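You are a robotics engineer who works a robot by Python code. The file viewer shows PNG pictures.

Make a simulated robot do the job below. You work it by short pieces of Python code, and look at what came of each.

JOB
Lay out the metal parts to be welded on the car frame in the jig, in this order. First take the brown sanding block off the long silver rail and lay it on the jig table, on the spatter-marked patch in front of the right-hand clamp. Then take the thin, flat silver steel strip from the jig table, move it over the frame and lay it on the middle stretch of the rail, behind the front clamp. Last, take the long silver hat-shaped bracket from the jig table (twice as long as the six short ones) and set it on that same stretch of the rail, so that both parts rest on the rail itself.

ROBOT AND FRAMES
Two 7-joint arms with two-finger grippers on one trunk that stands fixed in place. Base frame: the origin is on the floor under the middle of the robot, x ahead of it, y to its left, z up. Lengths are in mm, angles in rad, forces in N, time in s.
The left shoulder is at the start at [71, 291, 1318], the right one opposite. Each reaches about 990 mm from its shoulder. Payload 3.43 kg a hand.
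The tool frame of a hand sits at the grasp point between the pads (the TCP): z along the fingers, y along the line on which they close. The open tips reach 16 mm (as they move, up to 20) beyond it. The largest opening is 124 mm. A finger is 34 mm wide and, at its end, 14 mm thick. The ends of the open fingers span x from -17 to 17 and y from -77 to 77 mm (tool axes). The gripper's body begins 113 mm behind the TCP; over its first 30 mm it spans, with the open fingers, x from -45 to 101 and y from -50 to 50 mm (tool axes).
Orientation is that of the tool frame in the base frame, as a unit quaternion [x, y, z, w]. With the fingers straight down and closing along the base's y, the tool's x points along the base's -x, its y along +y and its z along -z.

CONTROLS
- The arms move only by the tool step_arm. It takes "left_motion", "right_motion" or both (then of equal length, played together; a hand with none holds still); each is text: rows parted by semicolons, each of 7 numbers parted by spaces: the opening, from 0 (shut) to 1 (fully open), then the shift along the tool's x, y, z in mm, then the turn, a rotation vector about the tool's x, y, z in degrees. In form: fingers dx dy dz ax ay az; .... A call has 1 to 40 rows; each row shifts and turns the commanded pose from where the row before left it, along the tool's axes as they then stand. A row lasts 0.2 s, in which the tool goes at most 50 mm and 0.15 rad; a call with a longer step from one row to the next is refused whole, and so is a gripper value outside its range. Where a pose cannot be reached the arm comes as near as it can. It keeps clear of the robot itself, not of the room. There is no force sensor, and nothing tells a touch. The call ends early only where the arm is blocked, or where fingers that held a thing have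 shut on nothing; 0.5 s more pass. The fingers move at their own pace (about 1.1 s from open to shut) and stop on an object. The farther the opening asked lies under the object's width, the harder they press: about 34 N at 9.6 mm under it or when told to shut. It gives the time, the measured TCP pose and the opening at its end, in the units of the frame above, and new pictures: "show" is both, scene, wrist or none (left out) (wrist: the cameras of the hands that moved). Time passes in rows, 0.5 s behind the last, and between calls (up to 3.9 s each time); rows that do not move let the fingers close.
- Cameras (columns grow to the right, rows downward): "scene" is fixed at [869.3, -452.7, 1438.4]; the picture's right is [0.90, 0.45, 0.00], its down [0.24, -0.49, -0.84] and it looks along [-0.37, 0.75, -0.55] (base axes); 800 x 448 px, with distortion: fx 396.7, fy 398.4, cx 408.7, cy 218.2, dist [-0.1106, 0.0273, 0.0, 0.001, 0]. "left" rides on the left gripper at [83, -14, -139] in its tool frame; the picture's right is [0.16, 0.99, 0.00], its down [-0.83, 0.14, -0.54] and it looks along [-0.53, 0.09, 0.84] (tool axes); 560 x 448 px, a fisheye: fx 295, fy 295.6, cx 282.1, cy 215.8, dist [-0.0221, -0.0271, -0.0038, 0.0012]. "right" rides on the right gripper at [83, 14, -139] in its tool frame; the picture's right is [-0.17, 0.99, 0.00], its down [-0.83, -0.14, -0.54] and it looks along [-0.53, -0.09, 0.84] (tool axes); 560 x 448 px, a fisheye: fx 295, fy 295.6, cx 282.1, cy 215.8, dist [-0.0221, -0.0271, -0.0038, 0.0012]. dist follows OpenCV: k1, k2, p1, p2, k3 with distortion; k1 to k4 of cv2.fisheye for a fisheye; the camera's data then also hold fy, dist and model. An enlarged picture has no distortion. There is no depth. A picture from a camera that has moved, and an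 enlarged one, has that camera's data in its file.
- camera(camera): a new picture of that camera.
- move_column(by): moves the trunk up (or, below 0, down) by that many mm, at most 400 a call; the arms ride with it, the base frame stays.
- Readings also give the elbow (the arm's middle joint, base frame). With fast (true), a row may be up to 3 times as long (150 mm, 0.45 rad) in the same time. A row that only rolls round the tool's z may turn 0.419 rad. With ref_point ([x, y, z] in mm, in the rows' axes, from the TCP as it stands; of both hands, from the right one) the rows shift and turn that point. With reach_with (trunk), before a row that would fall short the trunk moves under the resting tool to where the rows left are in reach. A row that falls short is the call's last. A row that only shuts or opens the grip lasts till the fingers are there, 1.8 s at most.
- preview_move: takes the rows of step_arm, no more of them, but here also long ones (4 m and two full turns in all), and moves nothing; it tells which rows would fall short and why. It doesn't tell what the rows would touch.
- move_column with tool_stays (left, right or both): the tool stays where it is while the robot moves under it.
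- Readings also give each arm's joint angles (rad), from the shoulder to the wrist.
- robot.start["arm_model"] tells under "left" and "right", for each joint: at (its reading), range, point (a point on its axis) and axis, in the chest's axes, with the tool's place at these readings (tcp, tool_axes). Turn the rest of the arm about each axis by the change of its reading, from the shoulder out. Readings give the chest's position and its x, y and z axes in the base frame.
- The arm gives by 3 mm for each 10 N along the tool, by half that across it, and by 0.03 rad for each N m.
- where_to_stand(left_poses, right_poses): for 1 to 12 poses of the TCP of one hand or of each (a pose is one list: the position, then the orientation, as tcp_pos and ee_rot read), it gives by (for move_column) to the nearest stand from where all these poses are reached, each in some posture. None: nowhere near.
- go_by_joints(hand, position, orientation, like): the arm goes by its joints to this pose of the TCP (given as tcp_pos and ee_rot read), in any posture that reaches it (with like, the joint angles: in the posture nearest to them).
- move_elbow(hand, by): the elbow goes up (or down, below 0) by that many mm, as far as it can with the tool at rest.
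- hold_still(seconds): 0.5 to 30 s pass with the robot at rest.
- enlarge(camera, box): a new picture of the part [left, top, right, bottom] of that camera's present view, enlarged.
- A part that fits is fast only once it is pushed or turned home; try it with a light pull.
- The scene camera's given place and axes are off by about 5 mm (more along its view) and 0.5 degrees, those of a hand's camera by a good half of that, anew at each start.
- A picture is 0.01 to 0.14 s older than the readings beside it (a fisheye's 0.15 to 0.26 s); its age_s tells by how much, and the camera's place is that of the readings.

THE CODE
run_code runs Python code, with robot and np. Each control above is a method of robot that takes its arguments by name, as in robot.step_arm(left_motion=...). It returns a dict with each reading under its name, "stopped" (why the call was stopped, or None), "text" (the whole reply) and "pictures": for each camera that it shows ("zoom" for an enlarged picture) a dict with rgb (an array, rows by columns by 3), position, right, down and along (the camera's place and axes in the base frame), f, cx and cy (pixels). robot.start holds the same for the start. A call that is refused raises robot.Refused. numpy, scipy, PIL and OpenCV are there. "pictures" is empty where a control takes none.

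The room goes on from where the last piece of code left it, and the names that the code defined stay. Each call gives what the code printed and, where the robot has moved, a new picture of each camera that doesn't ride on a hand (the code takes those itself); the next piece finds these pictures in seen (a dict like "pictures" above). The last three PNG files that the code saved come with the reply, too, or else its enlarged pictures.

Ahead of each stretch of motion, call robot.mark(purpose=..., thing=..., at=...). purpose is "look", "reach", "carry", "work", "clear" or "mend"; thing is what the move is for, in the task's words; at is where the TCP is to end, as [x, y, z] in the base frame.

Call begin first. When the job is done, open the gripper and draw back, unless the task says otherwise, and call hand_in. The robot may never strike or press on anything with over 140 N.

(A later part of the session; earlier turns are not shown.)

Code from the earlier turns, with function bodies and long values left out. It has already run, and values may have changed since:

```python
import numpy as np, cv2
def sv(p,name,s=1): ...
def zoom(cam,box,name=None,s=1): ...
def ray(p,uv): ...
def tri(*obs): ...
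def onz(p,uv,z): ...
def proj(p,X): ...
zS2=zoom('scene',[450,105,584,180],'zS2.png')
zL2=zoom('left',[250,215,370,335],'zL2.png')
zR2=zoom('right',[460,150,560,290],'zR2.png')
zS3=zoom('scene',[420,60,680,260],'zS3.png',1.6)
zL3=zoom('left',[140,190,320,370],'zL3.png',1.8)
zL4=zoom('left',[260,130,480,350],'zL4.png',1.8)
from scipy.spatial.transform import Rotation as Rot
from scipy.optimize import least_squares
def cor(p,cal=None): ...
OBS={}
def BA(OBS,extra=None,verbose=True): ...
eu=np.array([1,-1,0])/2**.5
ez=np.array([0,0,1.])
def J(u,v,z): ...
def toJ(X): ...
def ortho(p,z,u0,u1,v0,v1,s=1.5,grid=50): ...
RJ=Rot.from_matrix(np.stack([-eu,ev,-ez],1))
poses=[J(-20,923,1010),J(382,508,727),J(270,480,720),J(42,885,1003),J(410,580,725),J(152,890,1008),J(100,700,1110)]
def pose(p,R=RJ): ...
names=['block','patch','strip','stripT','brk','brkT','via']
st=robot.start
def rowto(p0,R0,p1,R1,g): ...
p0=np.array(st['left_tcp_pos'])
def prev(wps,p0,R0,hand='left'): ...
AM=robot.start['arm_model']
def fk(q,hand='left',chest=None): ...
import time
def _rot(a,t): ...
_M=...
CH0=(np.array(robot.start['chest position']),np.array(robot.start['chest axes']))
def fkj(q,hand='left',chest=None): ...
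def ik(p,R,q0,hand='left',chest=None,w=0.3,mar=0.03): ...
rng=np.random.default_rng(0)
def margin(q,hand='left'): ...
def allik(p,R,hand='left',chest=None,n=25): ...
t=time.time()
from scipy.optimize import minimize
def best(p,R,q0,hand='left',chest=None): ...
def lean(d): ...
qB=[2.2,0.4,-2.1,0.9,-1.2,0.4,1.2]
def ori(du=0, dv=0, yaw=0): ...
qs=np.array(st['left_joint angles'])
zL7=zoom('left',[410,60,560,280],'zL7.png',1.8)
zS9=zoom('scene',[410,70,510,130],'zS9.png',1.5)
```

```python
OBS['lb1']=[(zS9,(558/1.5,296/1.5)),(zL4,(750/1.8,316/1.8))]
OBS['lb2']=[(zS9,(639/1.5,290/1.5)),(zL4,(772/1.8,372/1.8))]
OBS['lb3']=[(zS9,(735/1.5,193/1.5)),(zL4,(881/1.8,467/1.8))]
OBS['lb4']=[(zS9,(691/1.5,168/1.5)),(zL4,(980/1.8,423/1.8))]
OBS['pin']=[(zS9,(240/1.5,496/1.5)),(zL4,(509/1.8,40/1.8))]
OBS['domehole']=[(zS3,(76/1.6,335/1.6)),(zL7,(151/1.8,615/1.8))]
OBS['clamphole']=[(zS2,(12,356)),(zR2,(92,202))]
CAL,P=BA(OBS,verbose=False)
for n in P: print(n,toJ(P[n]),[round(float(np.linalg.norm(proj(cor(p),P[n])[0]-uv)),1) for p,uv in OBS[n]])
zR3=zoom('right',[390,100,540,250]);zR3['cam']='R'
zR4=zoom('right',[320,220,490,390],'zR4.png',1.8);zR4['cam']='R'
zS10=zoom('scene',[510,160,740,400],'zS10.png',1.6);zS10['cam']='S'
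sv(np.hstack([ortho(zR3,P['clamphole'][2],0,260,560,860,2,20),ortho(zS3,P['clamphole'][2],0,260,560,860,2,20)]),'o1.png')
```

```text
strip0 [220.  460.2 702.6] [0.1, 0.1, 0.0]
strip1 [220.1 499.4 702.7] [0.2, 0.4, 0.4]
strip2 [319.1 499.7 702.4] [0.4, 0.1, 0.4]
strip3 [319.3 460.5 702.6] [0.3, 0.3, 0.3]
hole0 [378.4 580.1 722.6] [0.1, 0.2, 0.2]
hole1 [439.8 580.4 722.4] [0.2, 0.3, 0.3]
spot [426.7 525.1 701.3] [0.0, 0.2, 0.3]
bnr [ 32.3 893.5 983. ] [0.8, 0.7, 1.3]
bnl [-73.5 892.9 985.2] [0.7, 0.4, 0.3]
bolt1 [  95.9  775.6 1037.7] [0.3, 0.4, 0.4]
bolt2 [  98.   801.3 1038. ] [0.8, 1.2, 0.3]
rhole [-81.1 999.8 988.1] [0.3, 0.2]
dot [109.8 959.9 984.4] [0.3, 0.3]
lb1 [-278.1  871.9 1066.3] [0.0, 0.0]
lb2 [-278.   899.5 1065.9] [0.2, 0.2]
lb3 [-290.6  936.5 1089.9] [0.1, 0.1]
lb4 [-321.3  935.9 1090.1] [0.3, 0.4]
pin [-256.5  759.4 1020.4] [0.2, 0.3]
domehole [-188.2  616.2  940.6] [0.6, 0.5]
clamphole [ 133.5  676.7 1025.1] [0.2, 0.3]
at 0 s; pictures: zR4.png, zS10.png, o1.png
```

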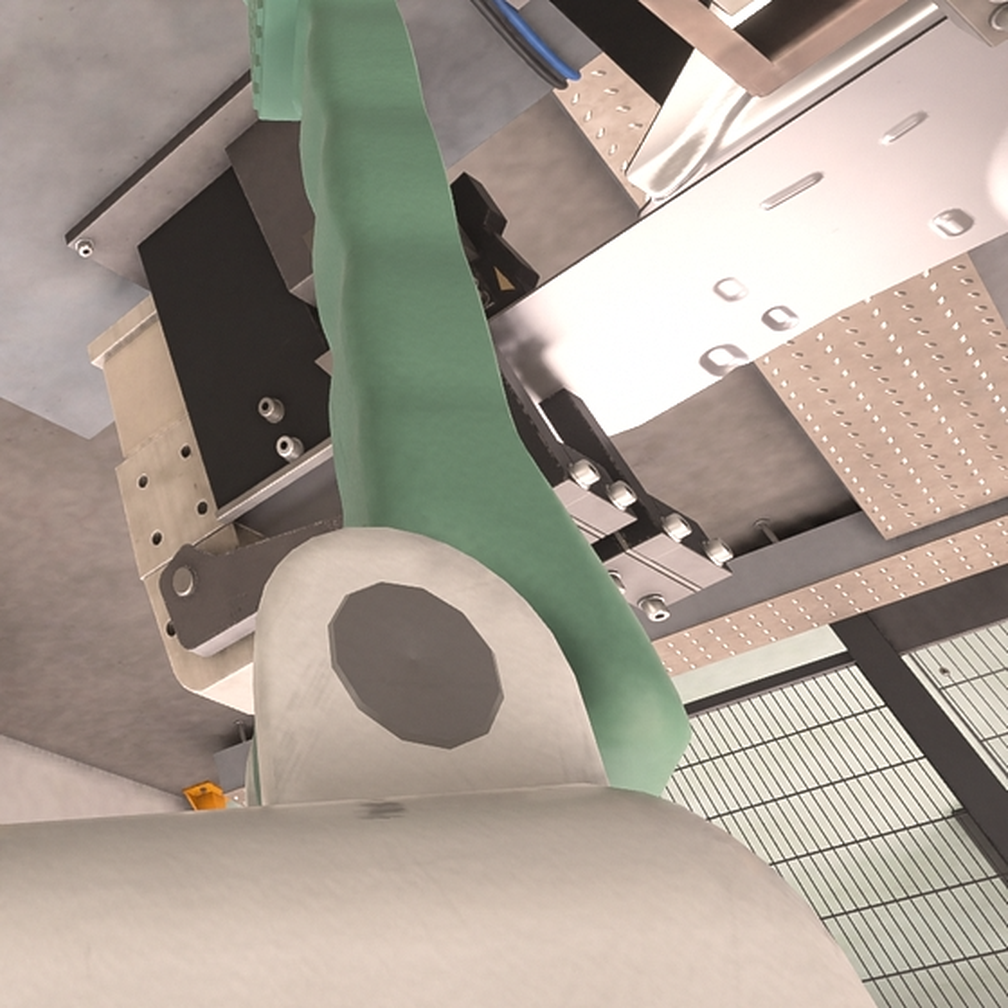

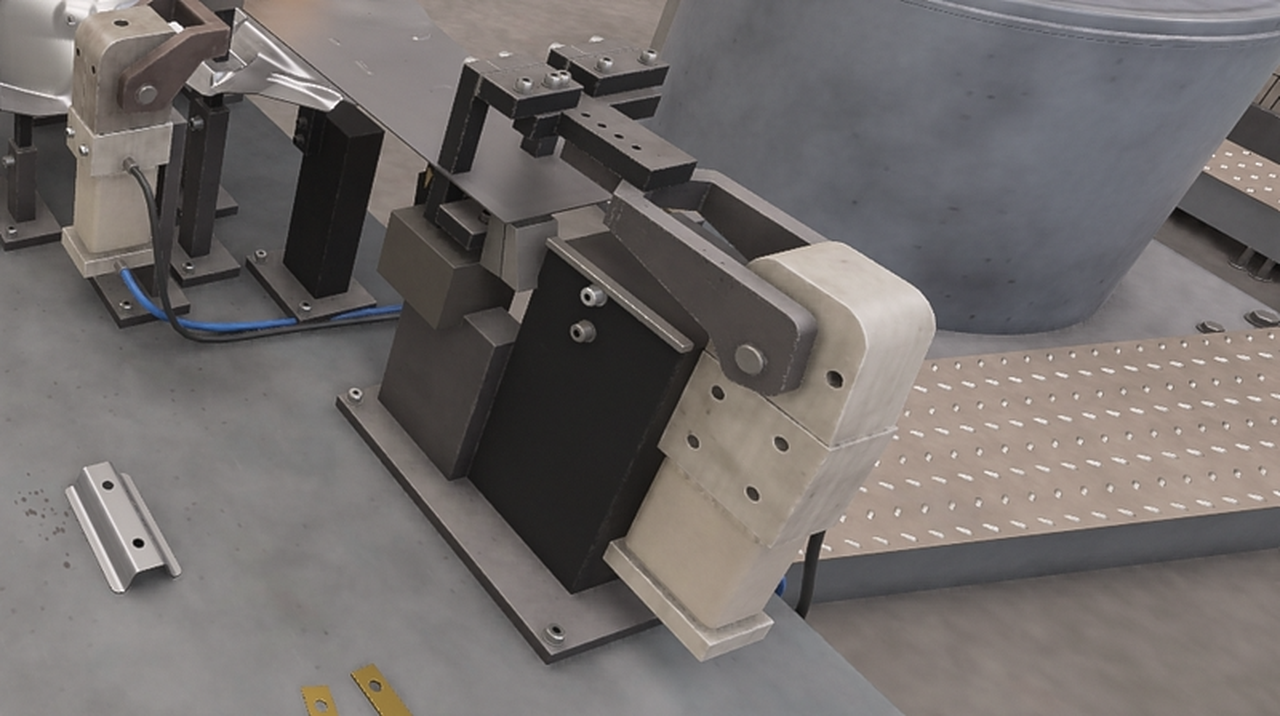

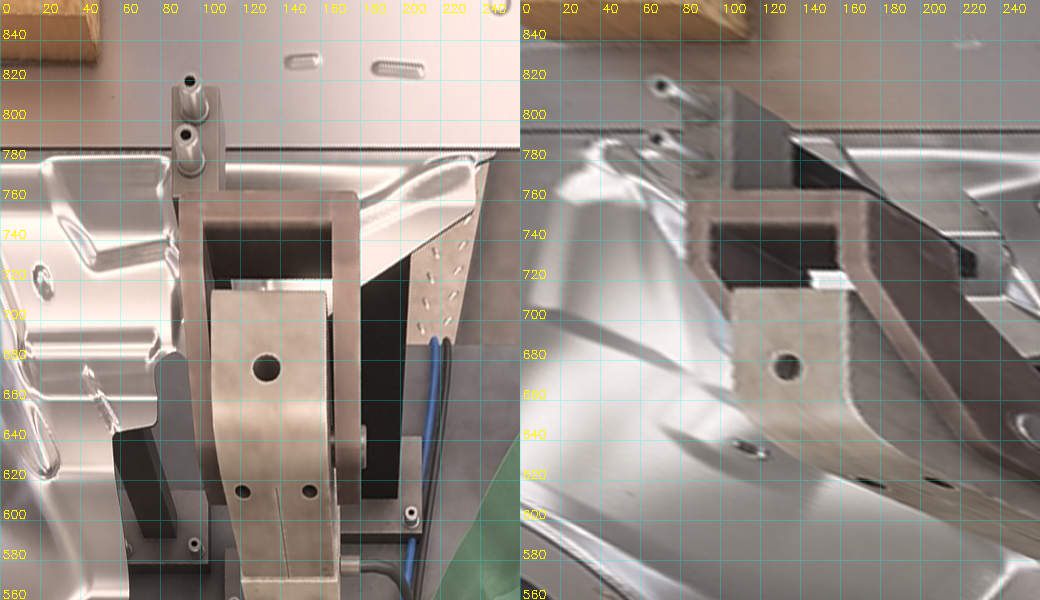

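```python
pA=J(-20,850,1150);RA=ori(0,12)
qA,m,e=best(pA,RA,qB);print(qA.round(2).tolist(),m,e)
def fl(a): return [float(x) for x in a]
def show(r):
    global st
    st={**st,**{k:v for k,v in r.items() if k not in('pictures',)}}
    print(r['text'])
    R=Rot.from_quat(st['left_ee_rot'])
    print('J',toJ(np.array(st['left_tcp_pos'])),'rot vs RJ',np.degrees((RJ.inv()*R).as_rotvec()),'stopped',r['stopped'])
robot.mark(purpose='reach',thing='brown sanding block',at=fl(pA))
try:
    r=robot.go_by_joints(hand='left',position=fl(pA),orientation=fl(RA.as_quat()),like=fl(qA));show(r)
    L1=robot.camera(camera='left')['pictures']['left'];L1['cam']='L';sv(L1,'L1.png',2)
except robot.Refused as ex: print('refused',ex)
```

```text
[2.81, 0.94, -2.45, 1.42, -1.35, 0.27, 1.13] 0.11365908672801389 2.904900611611083e-06
clock: 7.4
left_tcp_pos: [586.8, 614.4, 1150.8]
left_ee_rot: [0.379, 0.919, 0.096, 0.041]
left_finger_gap: 123.8
left_joint angles: [2.77, 0.965, -2.353, 1.403, -1.412, 0.23, 1.108]
left_elbow: [261.3, 593.6, 1463.1]
right_tcp_pos: [426.4, 69.0, 1238.4]
right_ee_rot: [0.0, 1.0, 0.001, 0.001]
right_finger_gap: 123.9
right_joint angles: [2.684, -0.115, -1.602, 1.557, -1.459, 0.66, -3.011]
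right_elbow: [368.1, -214.9, 1552.0]
trunk travel left (down, up): [-472.0, 119.0]
chest position: [53.1, -0.5, 1327.4]
chest axes: [[0.9016, 0.0001, -0.4325], [0.0, 1.0, 0.0002], [0.4325, -0.0001, 0.9016]]
J [ -19.5  849.4 1150.8] rot vs RJ [-12.   -0.1  -0.2] stopped None
at 7 s; pictures: scene, L1.png
```

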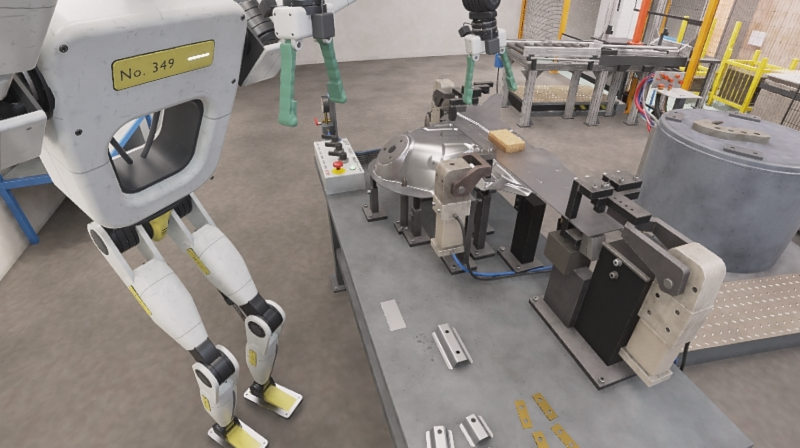

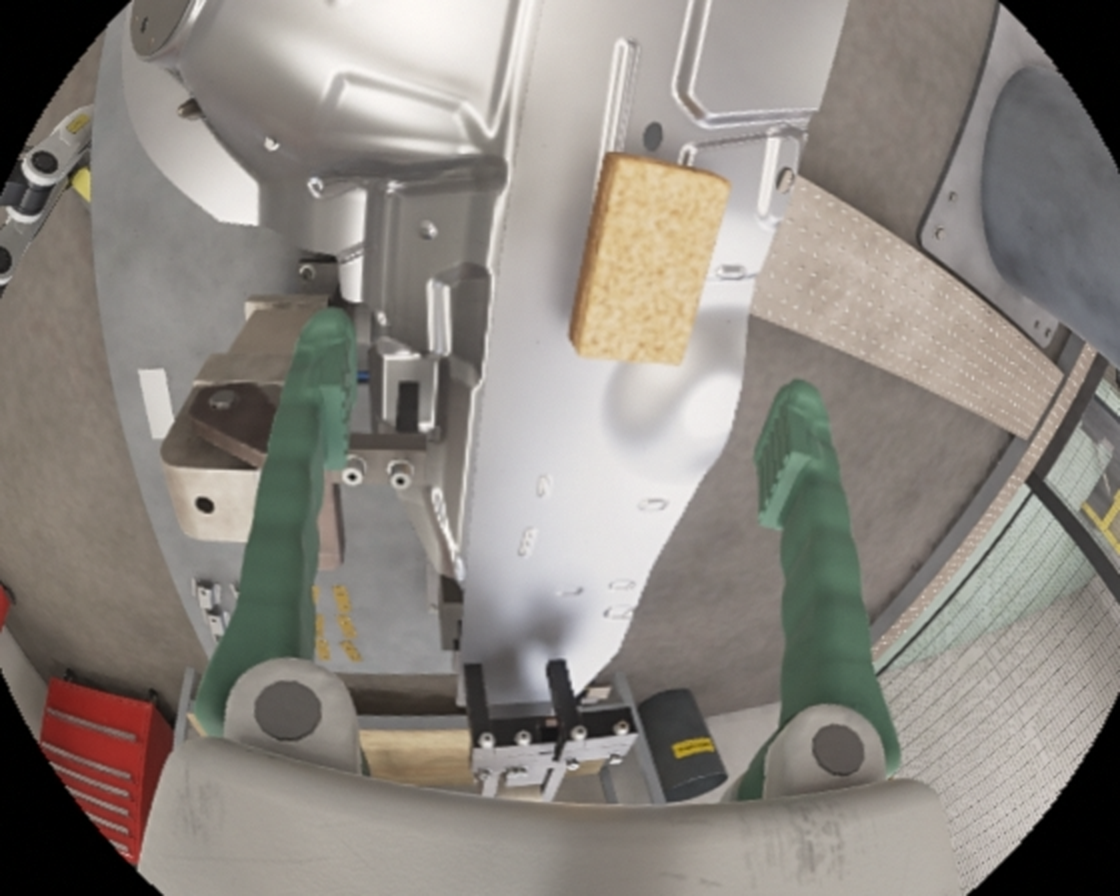

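```python
def zoom(cam,box,name=None,s=1):
    p=robot.enlarge(camera=cam,box=[int(b) for b in box])['pictures']['zoom'];p['cam']=cam[0].upper()
    if name: sv(p,name,s)
    return p
zL8=zoom('left',[265,50,415,200],'a.png',2)
zL9=zoom('left',[160,160,360,360],'b.png',2)
zL10=zoom('left',[50,170,150,270],'c.png',2)
```

```text
at 7 s; pictures: a.png, b.png, c.png
```

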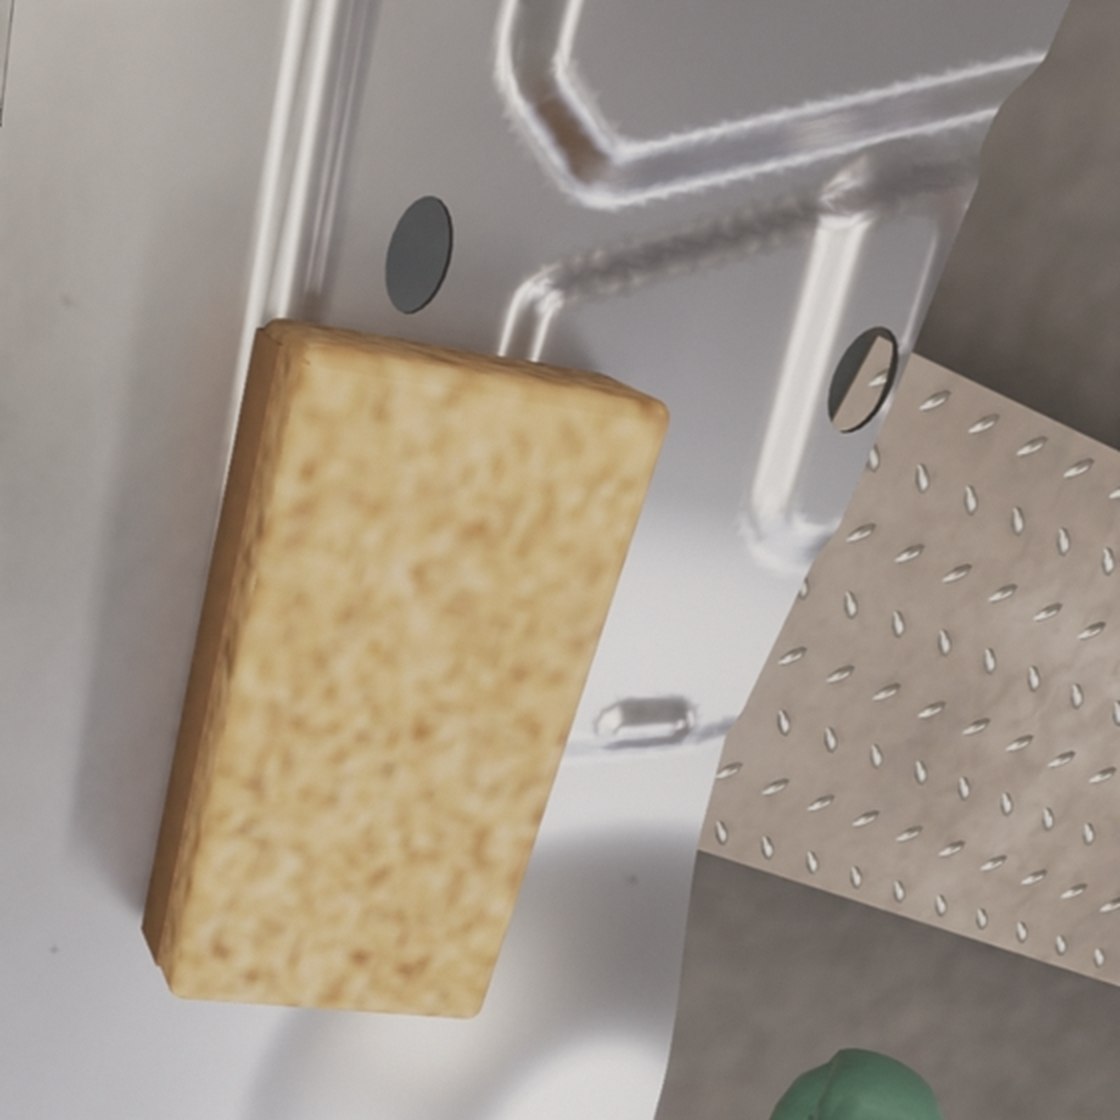

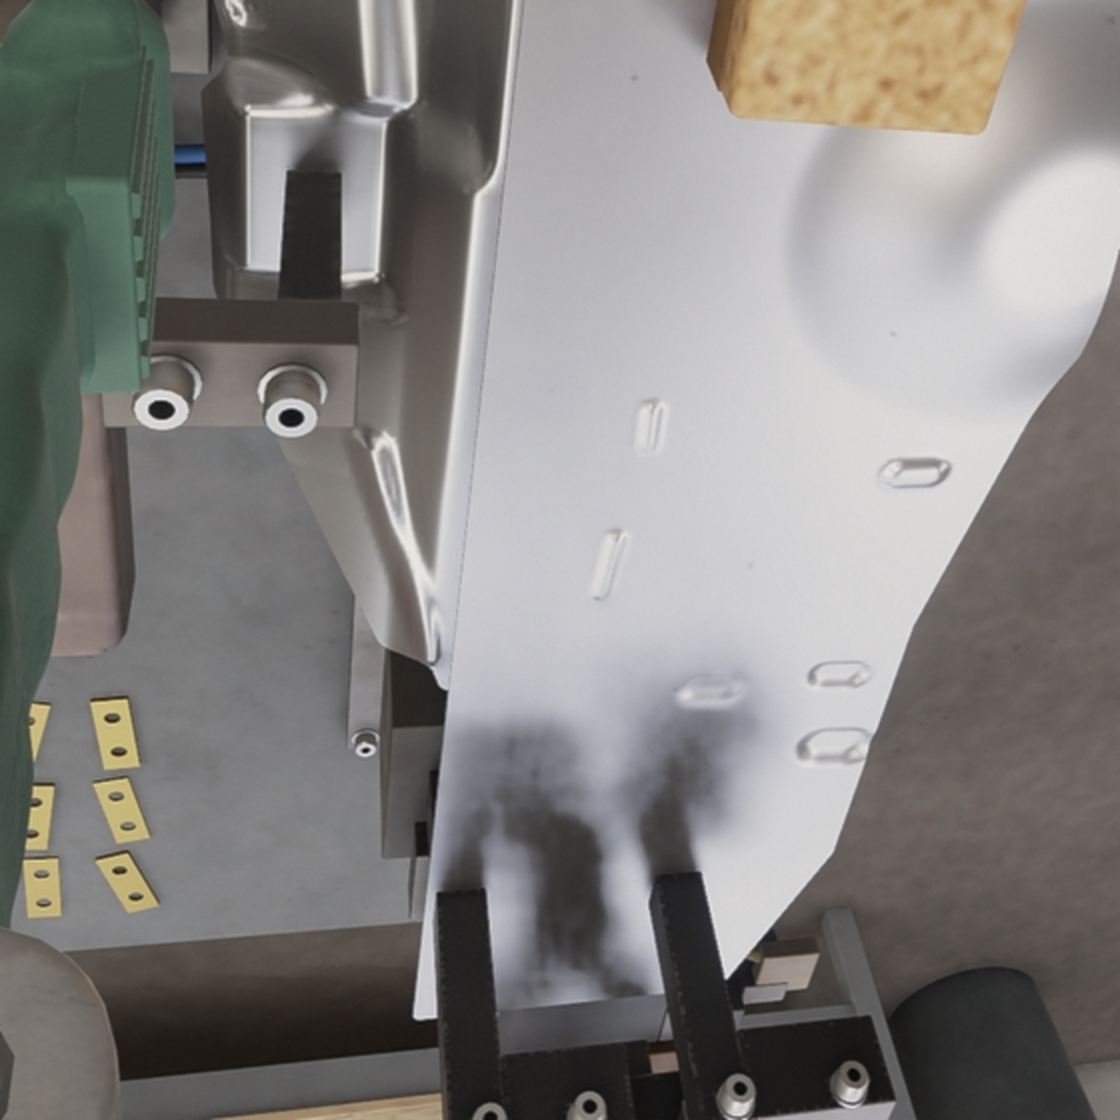

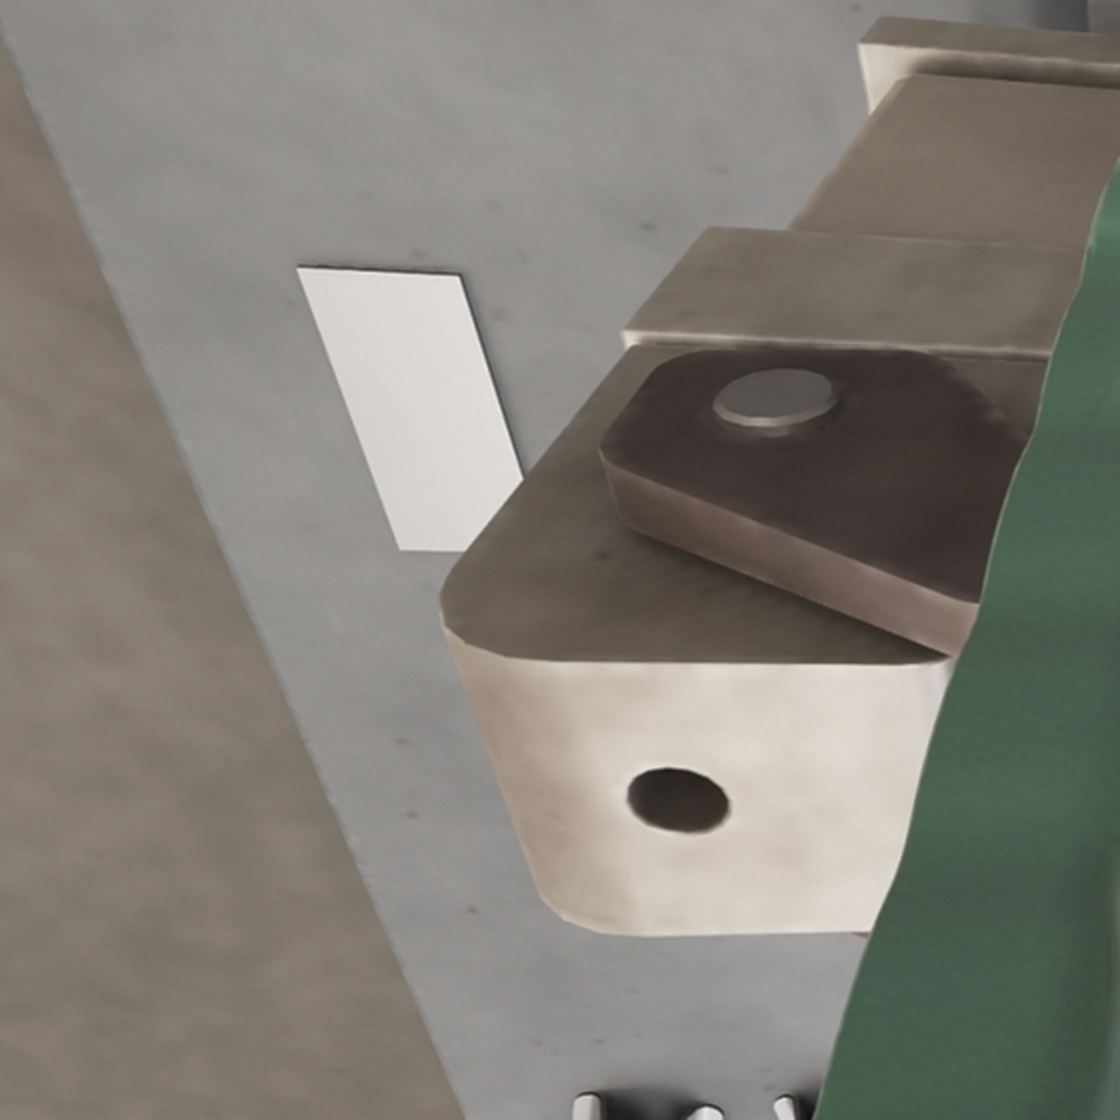

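```python
def h(x,y,s=2): return ((x+.5)/s-.5,(y+.5)/s-.5)
OBS['strip0'].append((zL10,h(297,267)));OBS['strip1'].append((zL10,h(459,276)));OBS['strip3'].append((zL10,h(400,549)))
OBS['clamphole'].append((zL10,h(679,800)))
OBS['bolt1'].append((zL9,h(161,409)));OBS['bolt2'].append((zL9,h(291,417)))
OBS['dot'].append((zL9,h(893,334)))
OBS['rhole'].append((zL8,h(864,379)))
OBS['rhole2']=[(zL8,h(419,254)),(zL2,(390.5,152))]
OBS['bnr'].append((zL8,h(143,929)));OBS['bnl'].append((zL8,h(257,330)))
OBS['dot2']=[(zL9,h(750,566)),(zL3,h(520,613,1.8))]
VP={}
def vkey(p): return (p['cam'],)+tuple(np.round(p['position'],1))
def cor(p,cal=None,vp=None):
    c=(cal or CAL)[p['cam']]+(VP if vp is None else vp).get(vkey(p),0)
    M=np.stack([p['right'],p['down'],p['along']],1)
    U,_,Vt=np.linalg.svd(M);M=U@Vt
    q=dict(p);q['position']=p['position']+M@c[:3]
    M2=M@cv2.Rodrigues(np.radians(c[3:]))[0]
    q['right'],q['down'],q['along']=M2[:,0],M2[:,1],M2[:,2]
    return q
def BA(OBS,extra=None,only=None):
    global CAL,VP,P
    names=list(OBS)
    keys=sorted({vkey(p) for n in names for p,_ in OBS[n] if p['cam']!='S'});k0=18+6*len(keys)
    X0=np.concatenate([tri(*[(cor(p),uv) for p,uv in OBS[n]])[0] for n in names])
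    pics={}
    for i,n in enumerate(names):
        for p,uv in OBS[n]: pics.setdefault(id(p),[p,[],[]]);pics[id(p)][1].append(i);pics[id(p)][2].append(uv)
    def unpack(x): return {'S':x[:6],'L':x[6:12],'R':x[12:18]},dict(zip(keys,x[18:k0].reshape(-1,6))),x[k0:].reshape(-1,3)
    def res(x):
        cal,vp,X=unpack(x);r=[cal['S']/np.array([4,4,7,.4,.4,.4]),cal['L']/np.array([2.2,2.2,3.5,.22,.22,.22]),cal['R']/np.array([2.2,2.2,3.5,.22,.22,.22])]
        r+=[v/np.array([.5,.5,.5,.12,.12,.12]) for v in vp.values()]
        for p,idx,uv in pics.values(): r.append(((proj(cor(p,cal,vp),X[idx])-np.array(uv))/0.7).ravel())
        if extra: r.append(np.array(extra(cal,vp,dict(zip(names,X)))))
        return np.concatenate(r)
    s=least_squares(res,np.concatenate([CAL['S'],CAL['L'],CAL['R'],np.zeros(6*len(keys)),X0]),loss='soft_l1',f_scale=2,max_nfev=40)
    CAL,VP,X=unpack(s.x);P=dict(zip(names,X))
    sd=np.sqrt(np.diag(np.linalg.inv(s.jac.T@s.jac)))
    with np.printoptions(precision=2): print(CAL,s.cost,sd[6:12])
    for i,n in enumerate(names):
        if only is None or n in only: print(n,toJ(P[n]),'sd',sd[k0+3*i:k0+3+3*i],[round(float(np.linalg.norm(proj(cor(p),P[n])[0]-uv)),1) for p,uv in OBS[n]])
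def ex1(cal,vp,P): return [(P['strip%d'%i][2]-P['strip0'][2])/0.1 for i in (1,2,3)]+[(P['hole0'][2]-P['hole1'][2])/.1]
BA(OBS,ex1)
def triJ(*o):
    X,e=tri(*[(cor(p),uv) for p,uv in o]);return toJ(X),e
for o in [((zS2,(230,164)),(zL2,(338,169)),(zL8,h(303,345))),((zS2,(331,151)),(zL2,(418,274)),(zL8,h(670,408))),((zS2,(440,226)),(zL2,(191,381)),(zL8,h(480,1019))),((zS2,(331,246)),(zL2,(104,293)),(zL8,h(175,997)))]: print(triJ(*o))
sv(np.vstack([ortho(p,1008,-110,70,870,980,4,10) for p in (zL8,zL2)]),'o1.png')
```

```text
{'S': array([ 2.62,  0.32, -7.26,  0.28,  0.17, -0.81]), 'L': array([-0.82,  0.53, -0.71, -0.38, -0.04, -0.08]), 'R': array([ 5.04, -0.64,  0.91, -0.01,  0.16,  0.12])} 25.00716024481094 [1.53 1.35 2.35 0.15 0.14 0.14]
strip0 [219.5 465.8 703.3] sd [1.8 2.  3.4] [0.2, 0.1, 0.2, 0.2]
strip1 [219.6 505.  703.3] sd [1.8 1.9 3.4] [0.2, 0.4, 0.6, 0.0]
strip2 [318.6 505.4 703.3] sd [2.  2.1 3.4] [0.4, 0.2, 0.4]
strip3 [318.8 466.2 703.3] sd [1.9 2.1 3.4] [0.2, 0.3, 0.3, 0.2]
hole0 [377.8 585.7 723.9] sd [2.1 2.1 3.3] [0.2, 0.2, 0.0]
hole1 [439.2 586.  723.9] sd [2.3 2.2 3.3] [0.0, 0.3, 0.4]
spot [426.2 530.9 702.3] sd [2.2 2.2 3.4] [0.1, 0.1, 0.2]
bnr [ 31.9 896.5 986.2] sd [1.8 1.8 2.7] [0.8, 0.7, 1.4, 1.0]
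bnl [-73.8 895.7 988.3] sd [1.7 2.  2.7] [0.6, 1.4, 0.3, 0.6]
bolt1 [  95.2  778.6 1040.1] sd [1.6 1.5 2.4] [0.2, 0.1, 0.4, 0.4]
bolt2 [  97.1  804.4 1040.3] sd [1.6 1.5 2.4] [0.9, 1.0, 0.4, 0.4]
rhole [ -82.3 1003.1  991.6] sd [2.  2.4 2.8] [0.5, 1.3, 0.8]
dot [108.9 963.2 987.8] sd [2.1 1.9 2.7] [0.4, 0.3, 0.3]
lb1 [-278.5  874.1 1069.1] sd [1.8 2.6 2.8] [0.1, 0.1]
lb2 [-278.4  901.8 1068.8] sd [1.8 2.7 2.9] [0.2, 0.3]
lb3 [-291.1  938.6 1093.1] sd [1.9 2.9 2.8] [0.1, 0.1]
lb4 [-321.8  937.9 1093.3] sd [1.9 3.  2.9] [0.3, 0.4]
pin [-256.8  762.1 1022.5] sd [1.7 2.2 2.9] [0.2, 0.2]
domehole [-188.4  619.6  941.9] sd [1.9 2.1 3.1] [0.6, 0.5]
clamphole [ 132.3  680.9 1026.2] sd [1.5 1.4 2.4] [1.2, 0.7, 0.4]
rhole2 [-88.  920.8 985.1] sd [1.8 2.2 2.9] [0.2, 0.3]
dot2 [201.5 941.7 983.3] sd [3.2 1.9 3.3] [0.2, 0.3]
(array([ -75.4,  895.3, 1013.7]), [1.7, 1.8, 0.2])
(array([ -75.1,  956.1, 1015.4]), [0.7, 0.6, 0.4])
(array([  32.1,  956.4, 1014.9]), [0.2, 0.5, 0.6])
(array([  32.7,  896.1, 1012.1]), [1.1, 0.2, 1.2])
at 7 s; pictures: o1.png
```

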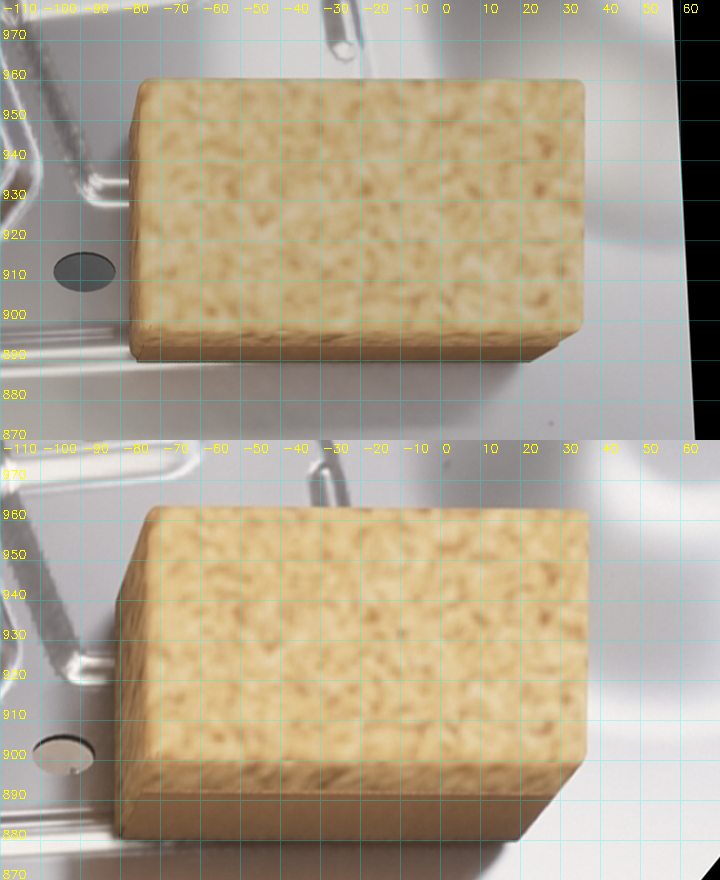

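```python
from scipy.interpolate import PchipInterpolator
# state = [u,v,z,lean_u,lean_v,yaw,opening_mm]
CUR=np.array([-20,850,1150,0,12,0,124.])
def spose(s): return J(*s[:3]),ori(*s[3:6])
def path(wps,vmax=42,v0=10,v1=6,acc=14,start=None):
    W=np.array([CUR if start is None else start]+list(wps),float)
    d=np.maximum(np.linalg.norm(np.diff(W[:,:3],axis=0),axis=1),1e-3)
    t=np.r_[0,np.cumsum(d)];f=PchipInterpolator(t,W)
    tt=np.linspace(0,t[-1],2000);S=f(tt)
    ds=np.maximum(np.linalg.norm(np.diff(S[:,:3],axis=0),axis=1),np.linalg.norm(np.diff(S[:,3:6],axis=0),axis=1)*6.5)
    s=np.r_[0,np.cumsum(ds)]
    v=np.minimum(vmax,np.minimum(np.sqrt(v0**2+2*acc*s),np.sqrt(v1**2+2*acc*.5*(s[-1]-s))))
    T=np.r_[0,np.cumsum(ds/(v[1:]+v[:-1])*2)];n=int(np.ceil(T[-1]))
    return f(np.interp(np.linspace(0,T[-1],n+1)[1:],T,tt))
def rows(S,start=None):
    a=spose(CUR if start is None else start);out=[]
    for s in S:
        b=spose(s);out.append(rowto(*a,*b,min(1,max(0,s[6]/124))));a=b
    return ';'.join(out)
def go(S,**kw):
    global CUR
    r=robot.step_arm(left_motion=rows(S),**kw);CUR=np.array(S[-1],float);show(r);print('cmd',CUR);return r
def pv(S,**kw): print(len(S),robot.preview_move(left_motion=rows(S),**kw)['text'])
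S=path([[-21,917,1070,0,7,0,100],[-21,925,1035,0,2.5,0,92],[-21,925,1012,0,0,0,92]],vmax=32)
print(S)
n=len(S);w=np.sin(np.pi*(np.arange(n)+.5)/n);w/=w.sum()
rm=';'.join('1 %.2f %.2f 0 0 0 0'%(30*x,-220*x) for x in w)
pv(S,right_motion=rm)
S2=path([[-19,920,1040,0,3,0,50],[10,850,1092,0,8,0,50],[130,690,1100,0,5,0,50],[270,560,1075,0,0,0,50],[365,512,920,0,0,0,50],[382,508,790,0,0,0,50]],start=S[-1])
pv(np.vstack([S,S2]),right_motion=rm+';1 0 0 0 0 0 0'*len(S2))
```

```text
[[ -20.2  862.1 1141.6    0.    11.9    0.   120.9]
 [ -20.5  881.5 1124.8    0.    11.2    0.   115.3]
 [ -20.8  900.1 1102.7    0.     9.7    0.   108.8]
 [ -21.   914.1 1077.6    0.     7.6    0.   102. ]
 [ -21.   922.2 1053.6    0.     5.     0.    95.2]
 [ -21.   925.  1034.2    0.     2.4    0.    92. ]
 [ -21.   925.  1020.3    0.     0.9    0.    92. ]
 [ -21.   925.  1012.     0.    -0.     0.    92. ]]
8 every row is in reach
32 every row is in reach
at 7 s; pictures: scene
```

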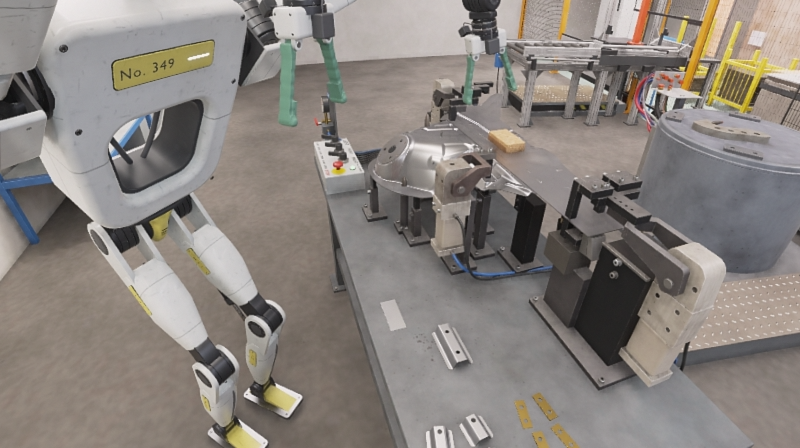

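```python
robot.mark(purpose='reach',thing='brown sanding block',at=fl(J(*S[-1,:3])))
r=go(S,right_motion=rm)
L2=robot.camera(camera='left')['pictures']['left'];L2['cam']='L';sv(L2,'a.png',2)
zS11=zoom('scene',[450,105,584,180],'b.png',1.5)
sv(ortho(L2,1013,-110,70,860,990,4,10),'o1.png')
```

```text
clock: 9.5
left_tcp_pos: [640.5, 668.6, 1011.9]
left_ee_rot: [0.381, 0.924, 0.001, 0.0]
left_finger_gap: 91.4
left_joint angles: [2.211, 0.642, -2.527, 0.515, -1.236, 0.794, 0.724]
left_elbow: [390.7, 508.4, 1354.4]
right_tcp_pos: [397.6, -151.9, 1239.4]
right_ee_rot: [0.0, 1.0, 0.002, 0.001]
right_finger_gap: 123.9
right_joint angles: [2.834, 0.466, -1.728, 2.171, -1.314, 0.716, -2.969]
right_elbow: [319.4, -436.4, 1578.2]
left joints allow a turn about the tool's z of: [3.665, -2.443]
right joints allow a turn about the tool's z of: [5.934, 0.0]
trunk travel left (down, up): [-472.0, 119.0]
chest position: [53.2, -0.4, 1327.1]
chest axes: [[0.9014, -0.0001, -0.4329], [0.0001, 1.0, 0.0001], [0.4329, -0.0001, 0.9014]]
J [ -19.9  925.7 1011.9] rot vs RJ [-0.1  0.  -0.2] stopped None
cmd [ -21.  925. 1012.    0.   -0.    0.   92.]
at 9 s; pictures: scene, a.png, b.png, o1.png
```

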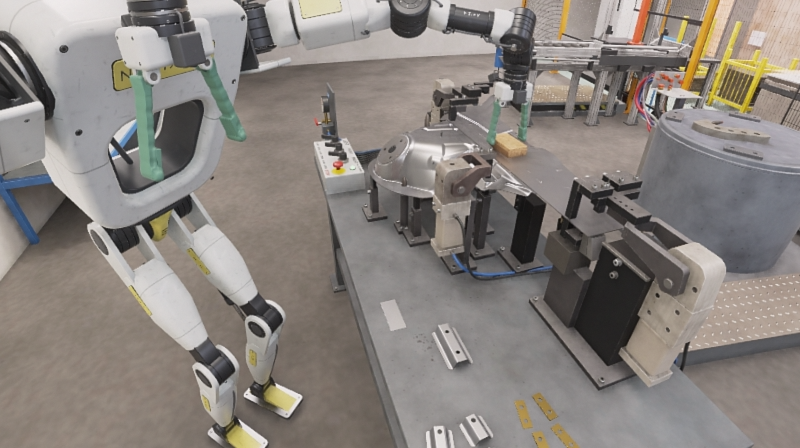

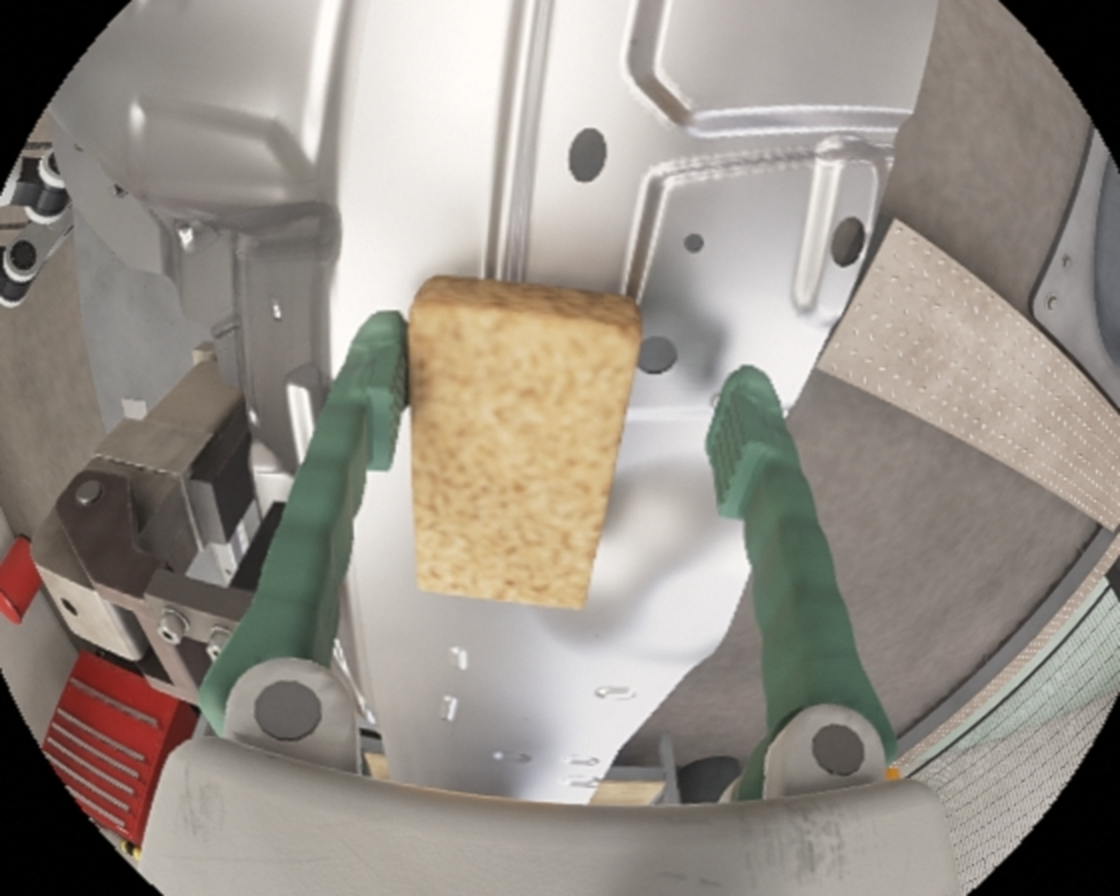

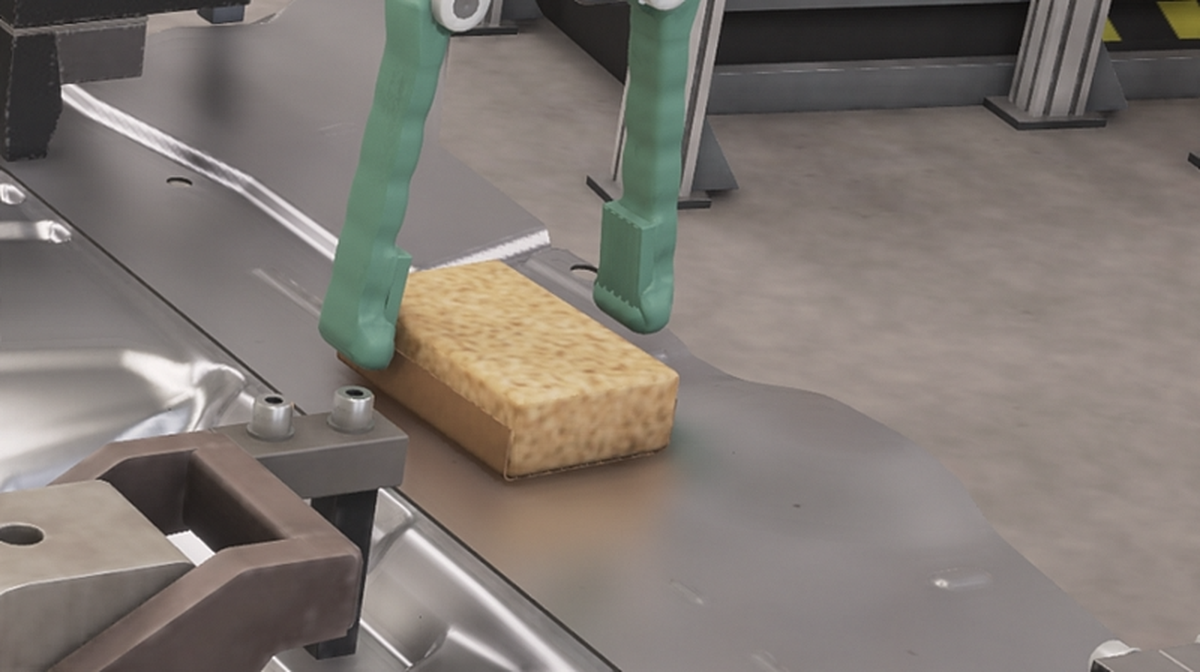

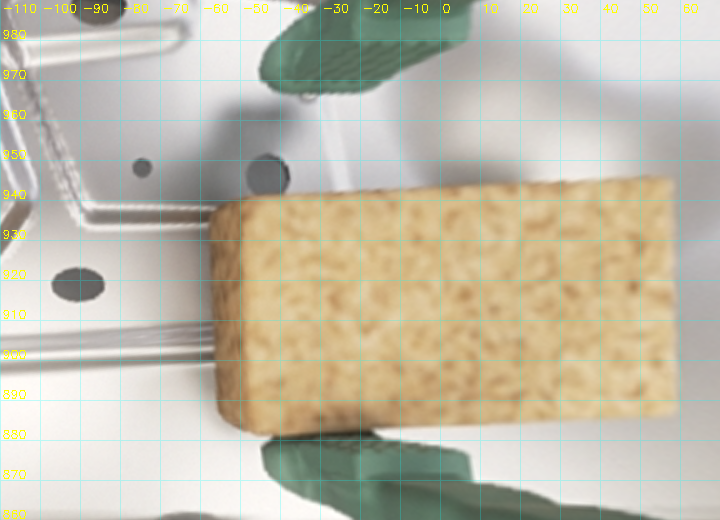

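```python
zL11=zoom('left',[190,120,380,310],'a.png',2)
zL12=zoom('left',[270,30,450,210],'b.png',2)
zL13=zoom('left',[10,190,150,330],'c.png',2)
zS12=zoom('scene',[450,105,584,180])
print(np.abs(zS12['rgb'].astype(int)-zS11['rgb']).mean(), zL11['position'],L2['position'])
```

```text
0.7989453125 [ 571.7  718.4 1150.3] [ 571.7  718.4 1150.3]
at 9 s; pictures: a.png, b.png, c.png
```

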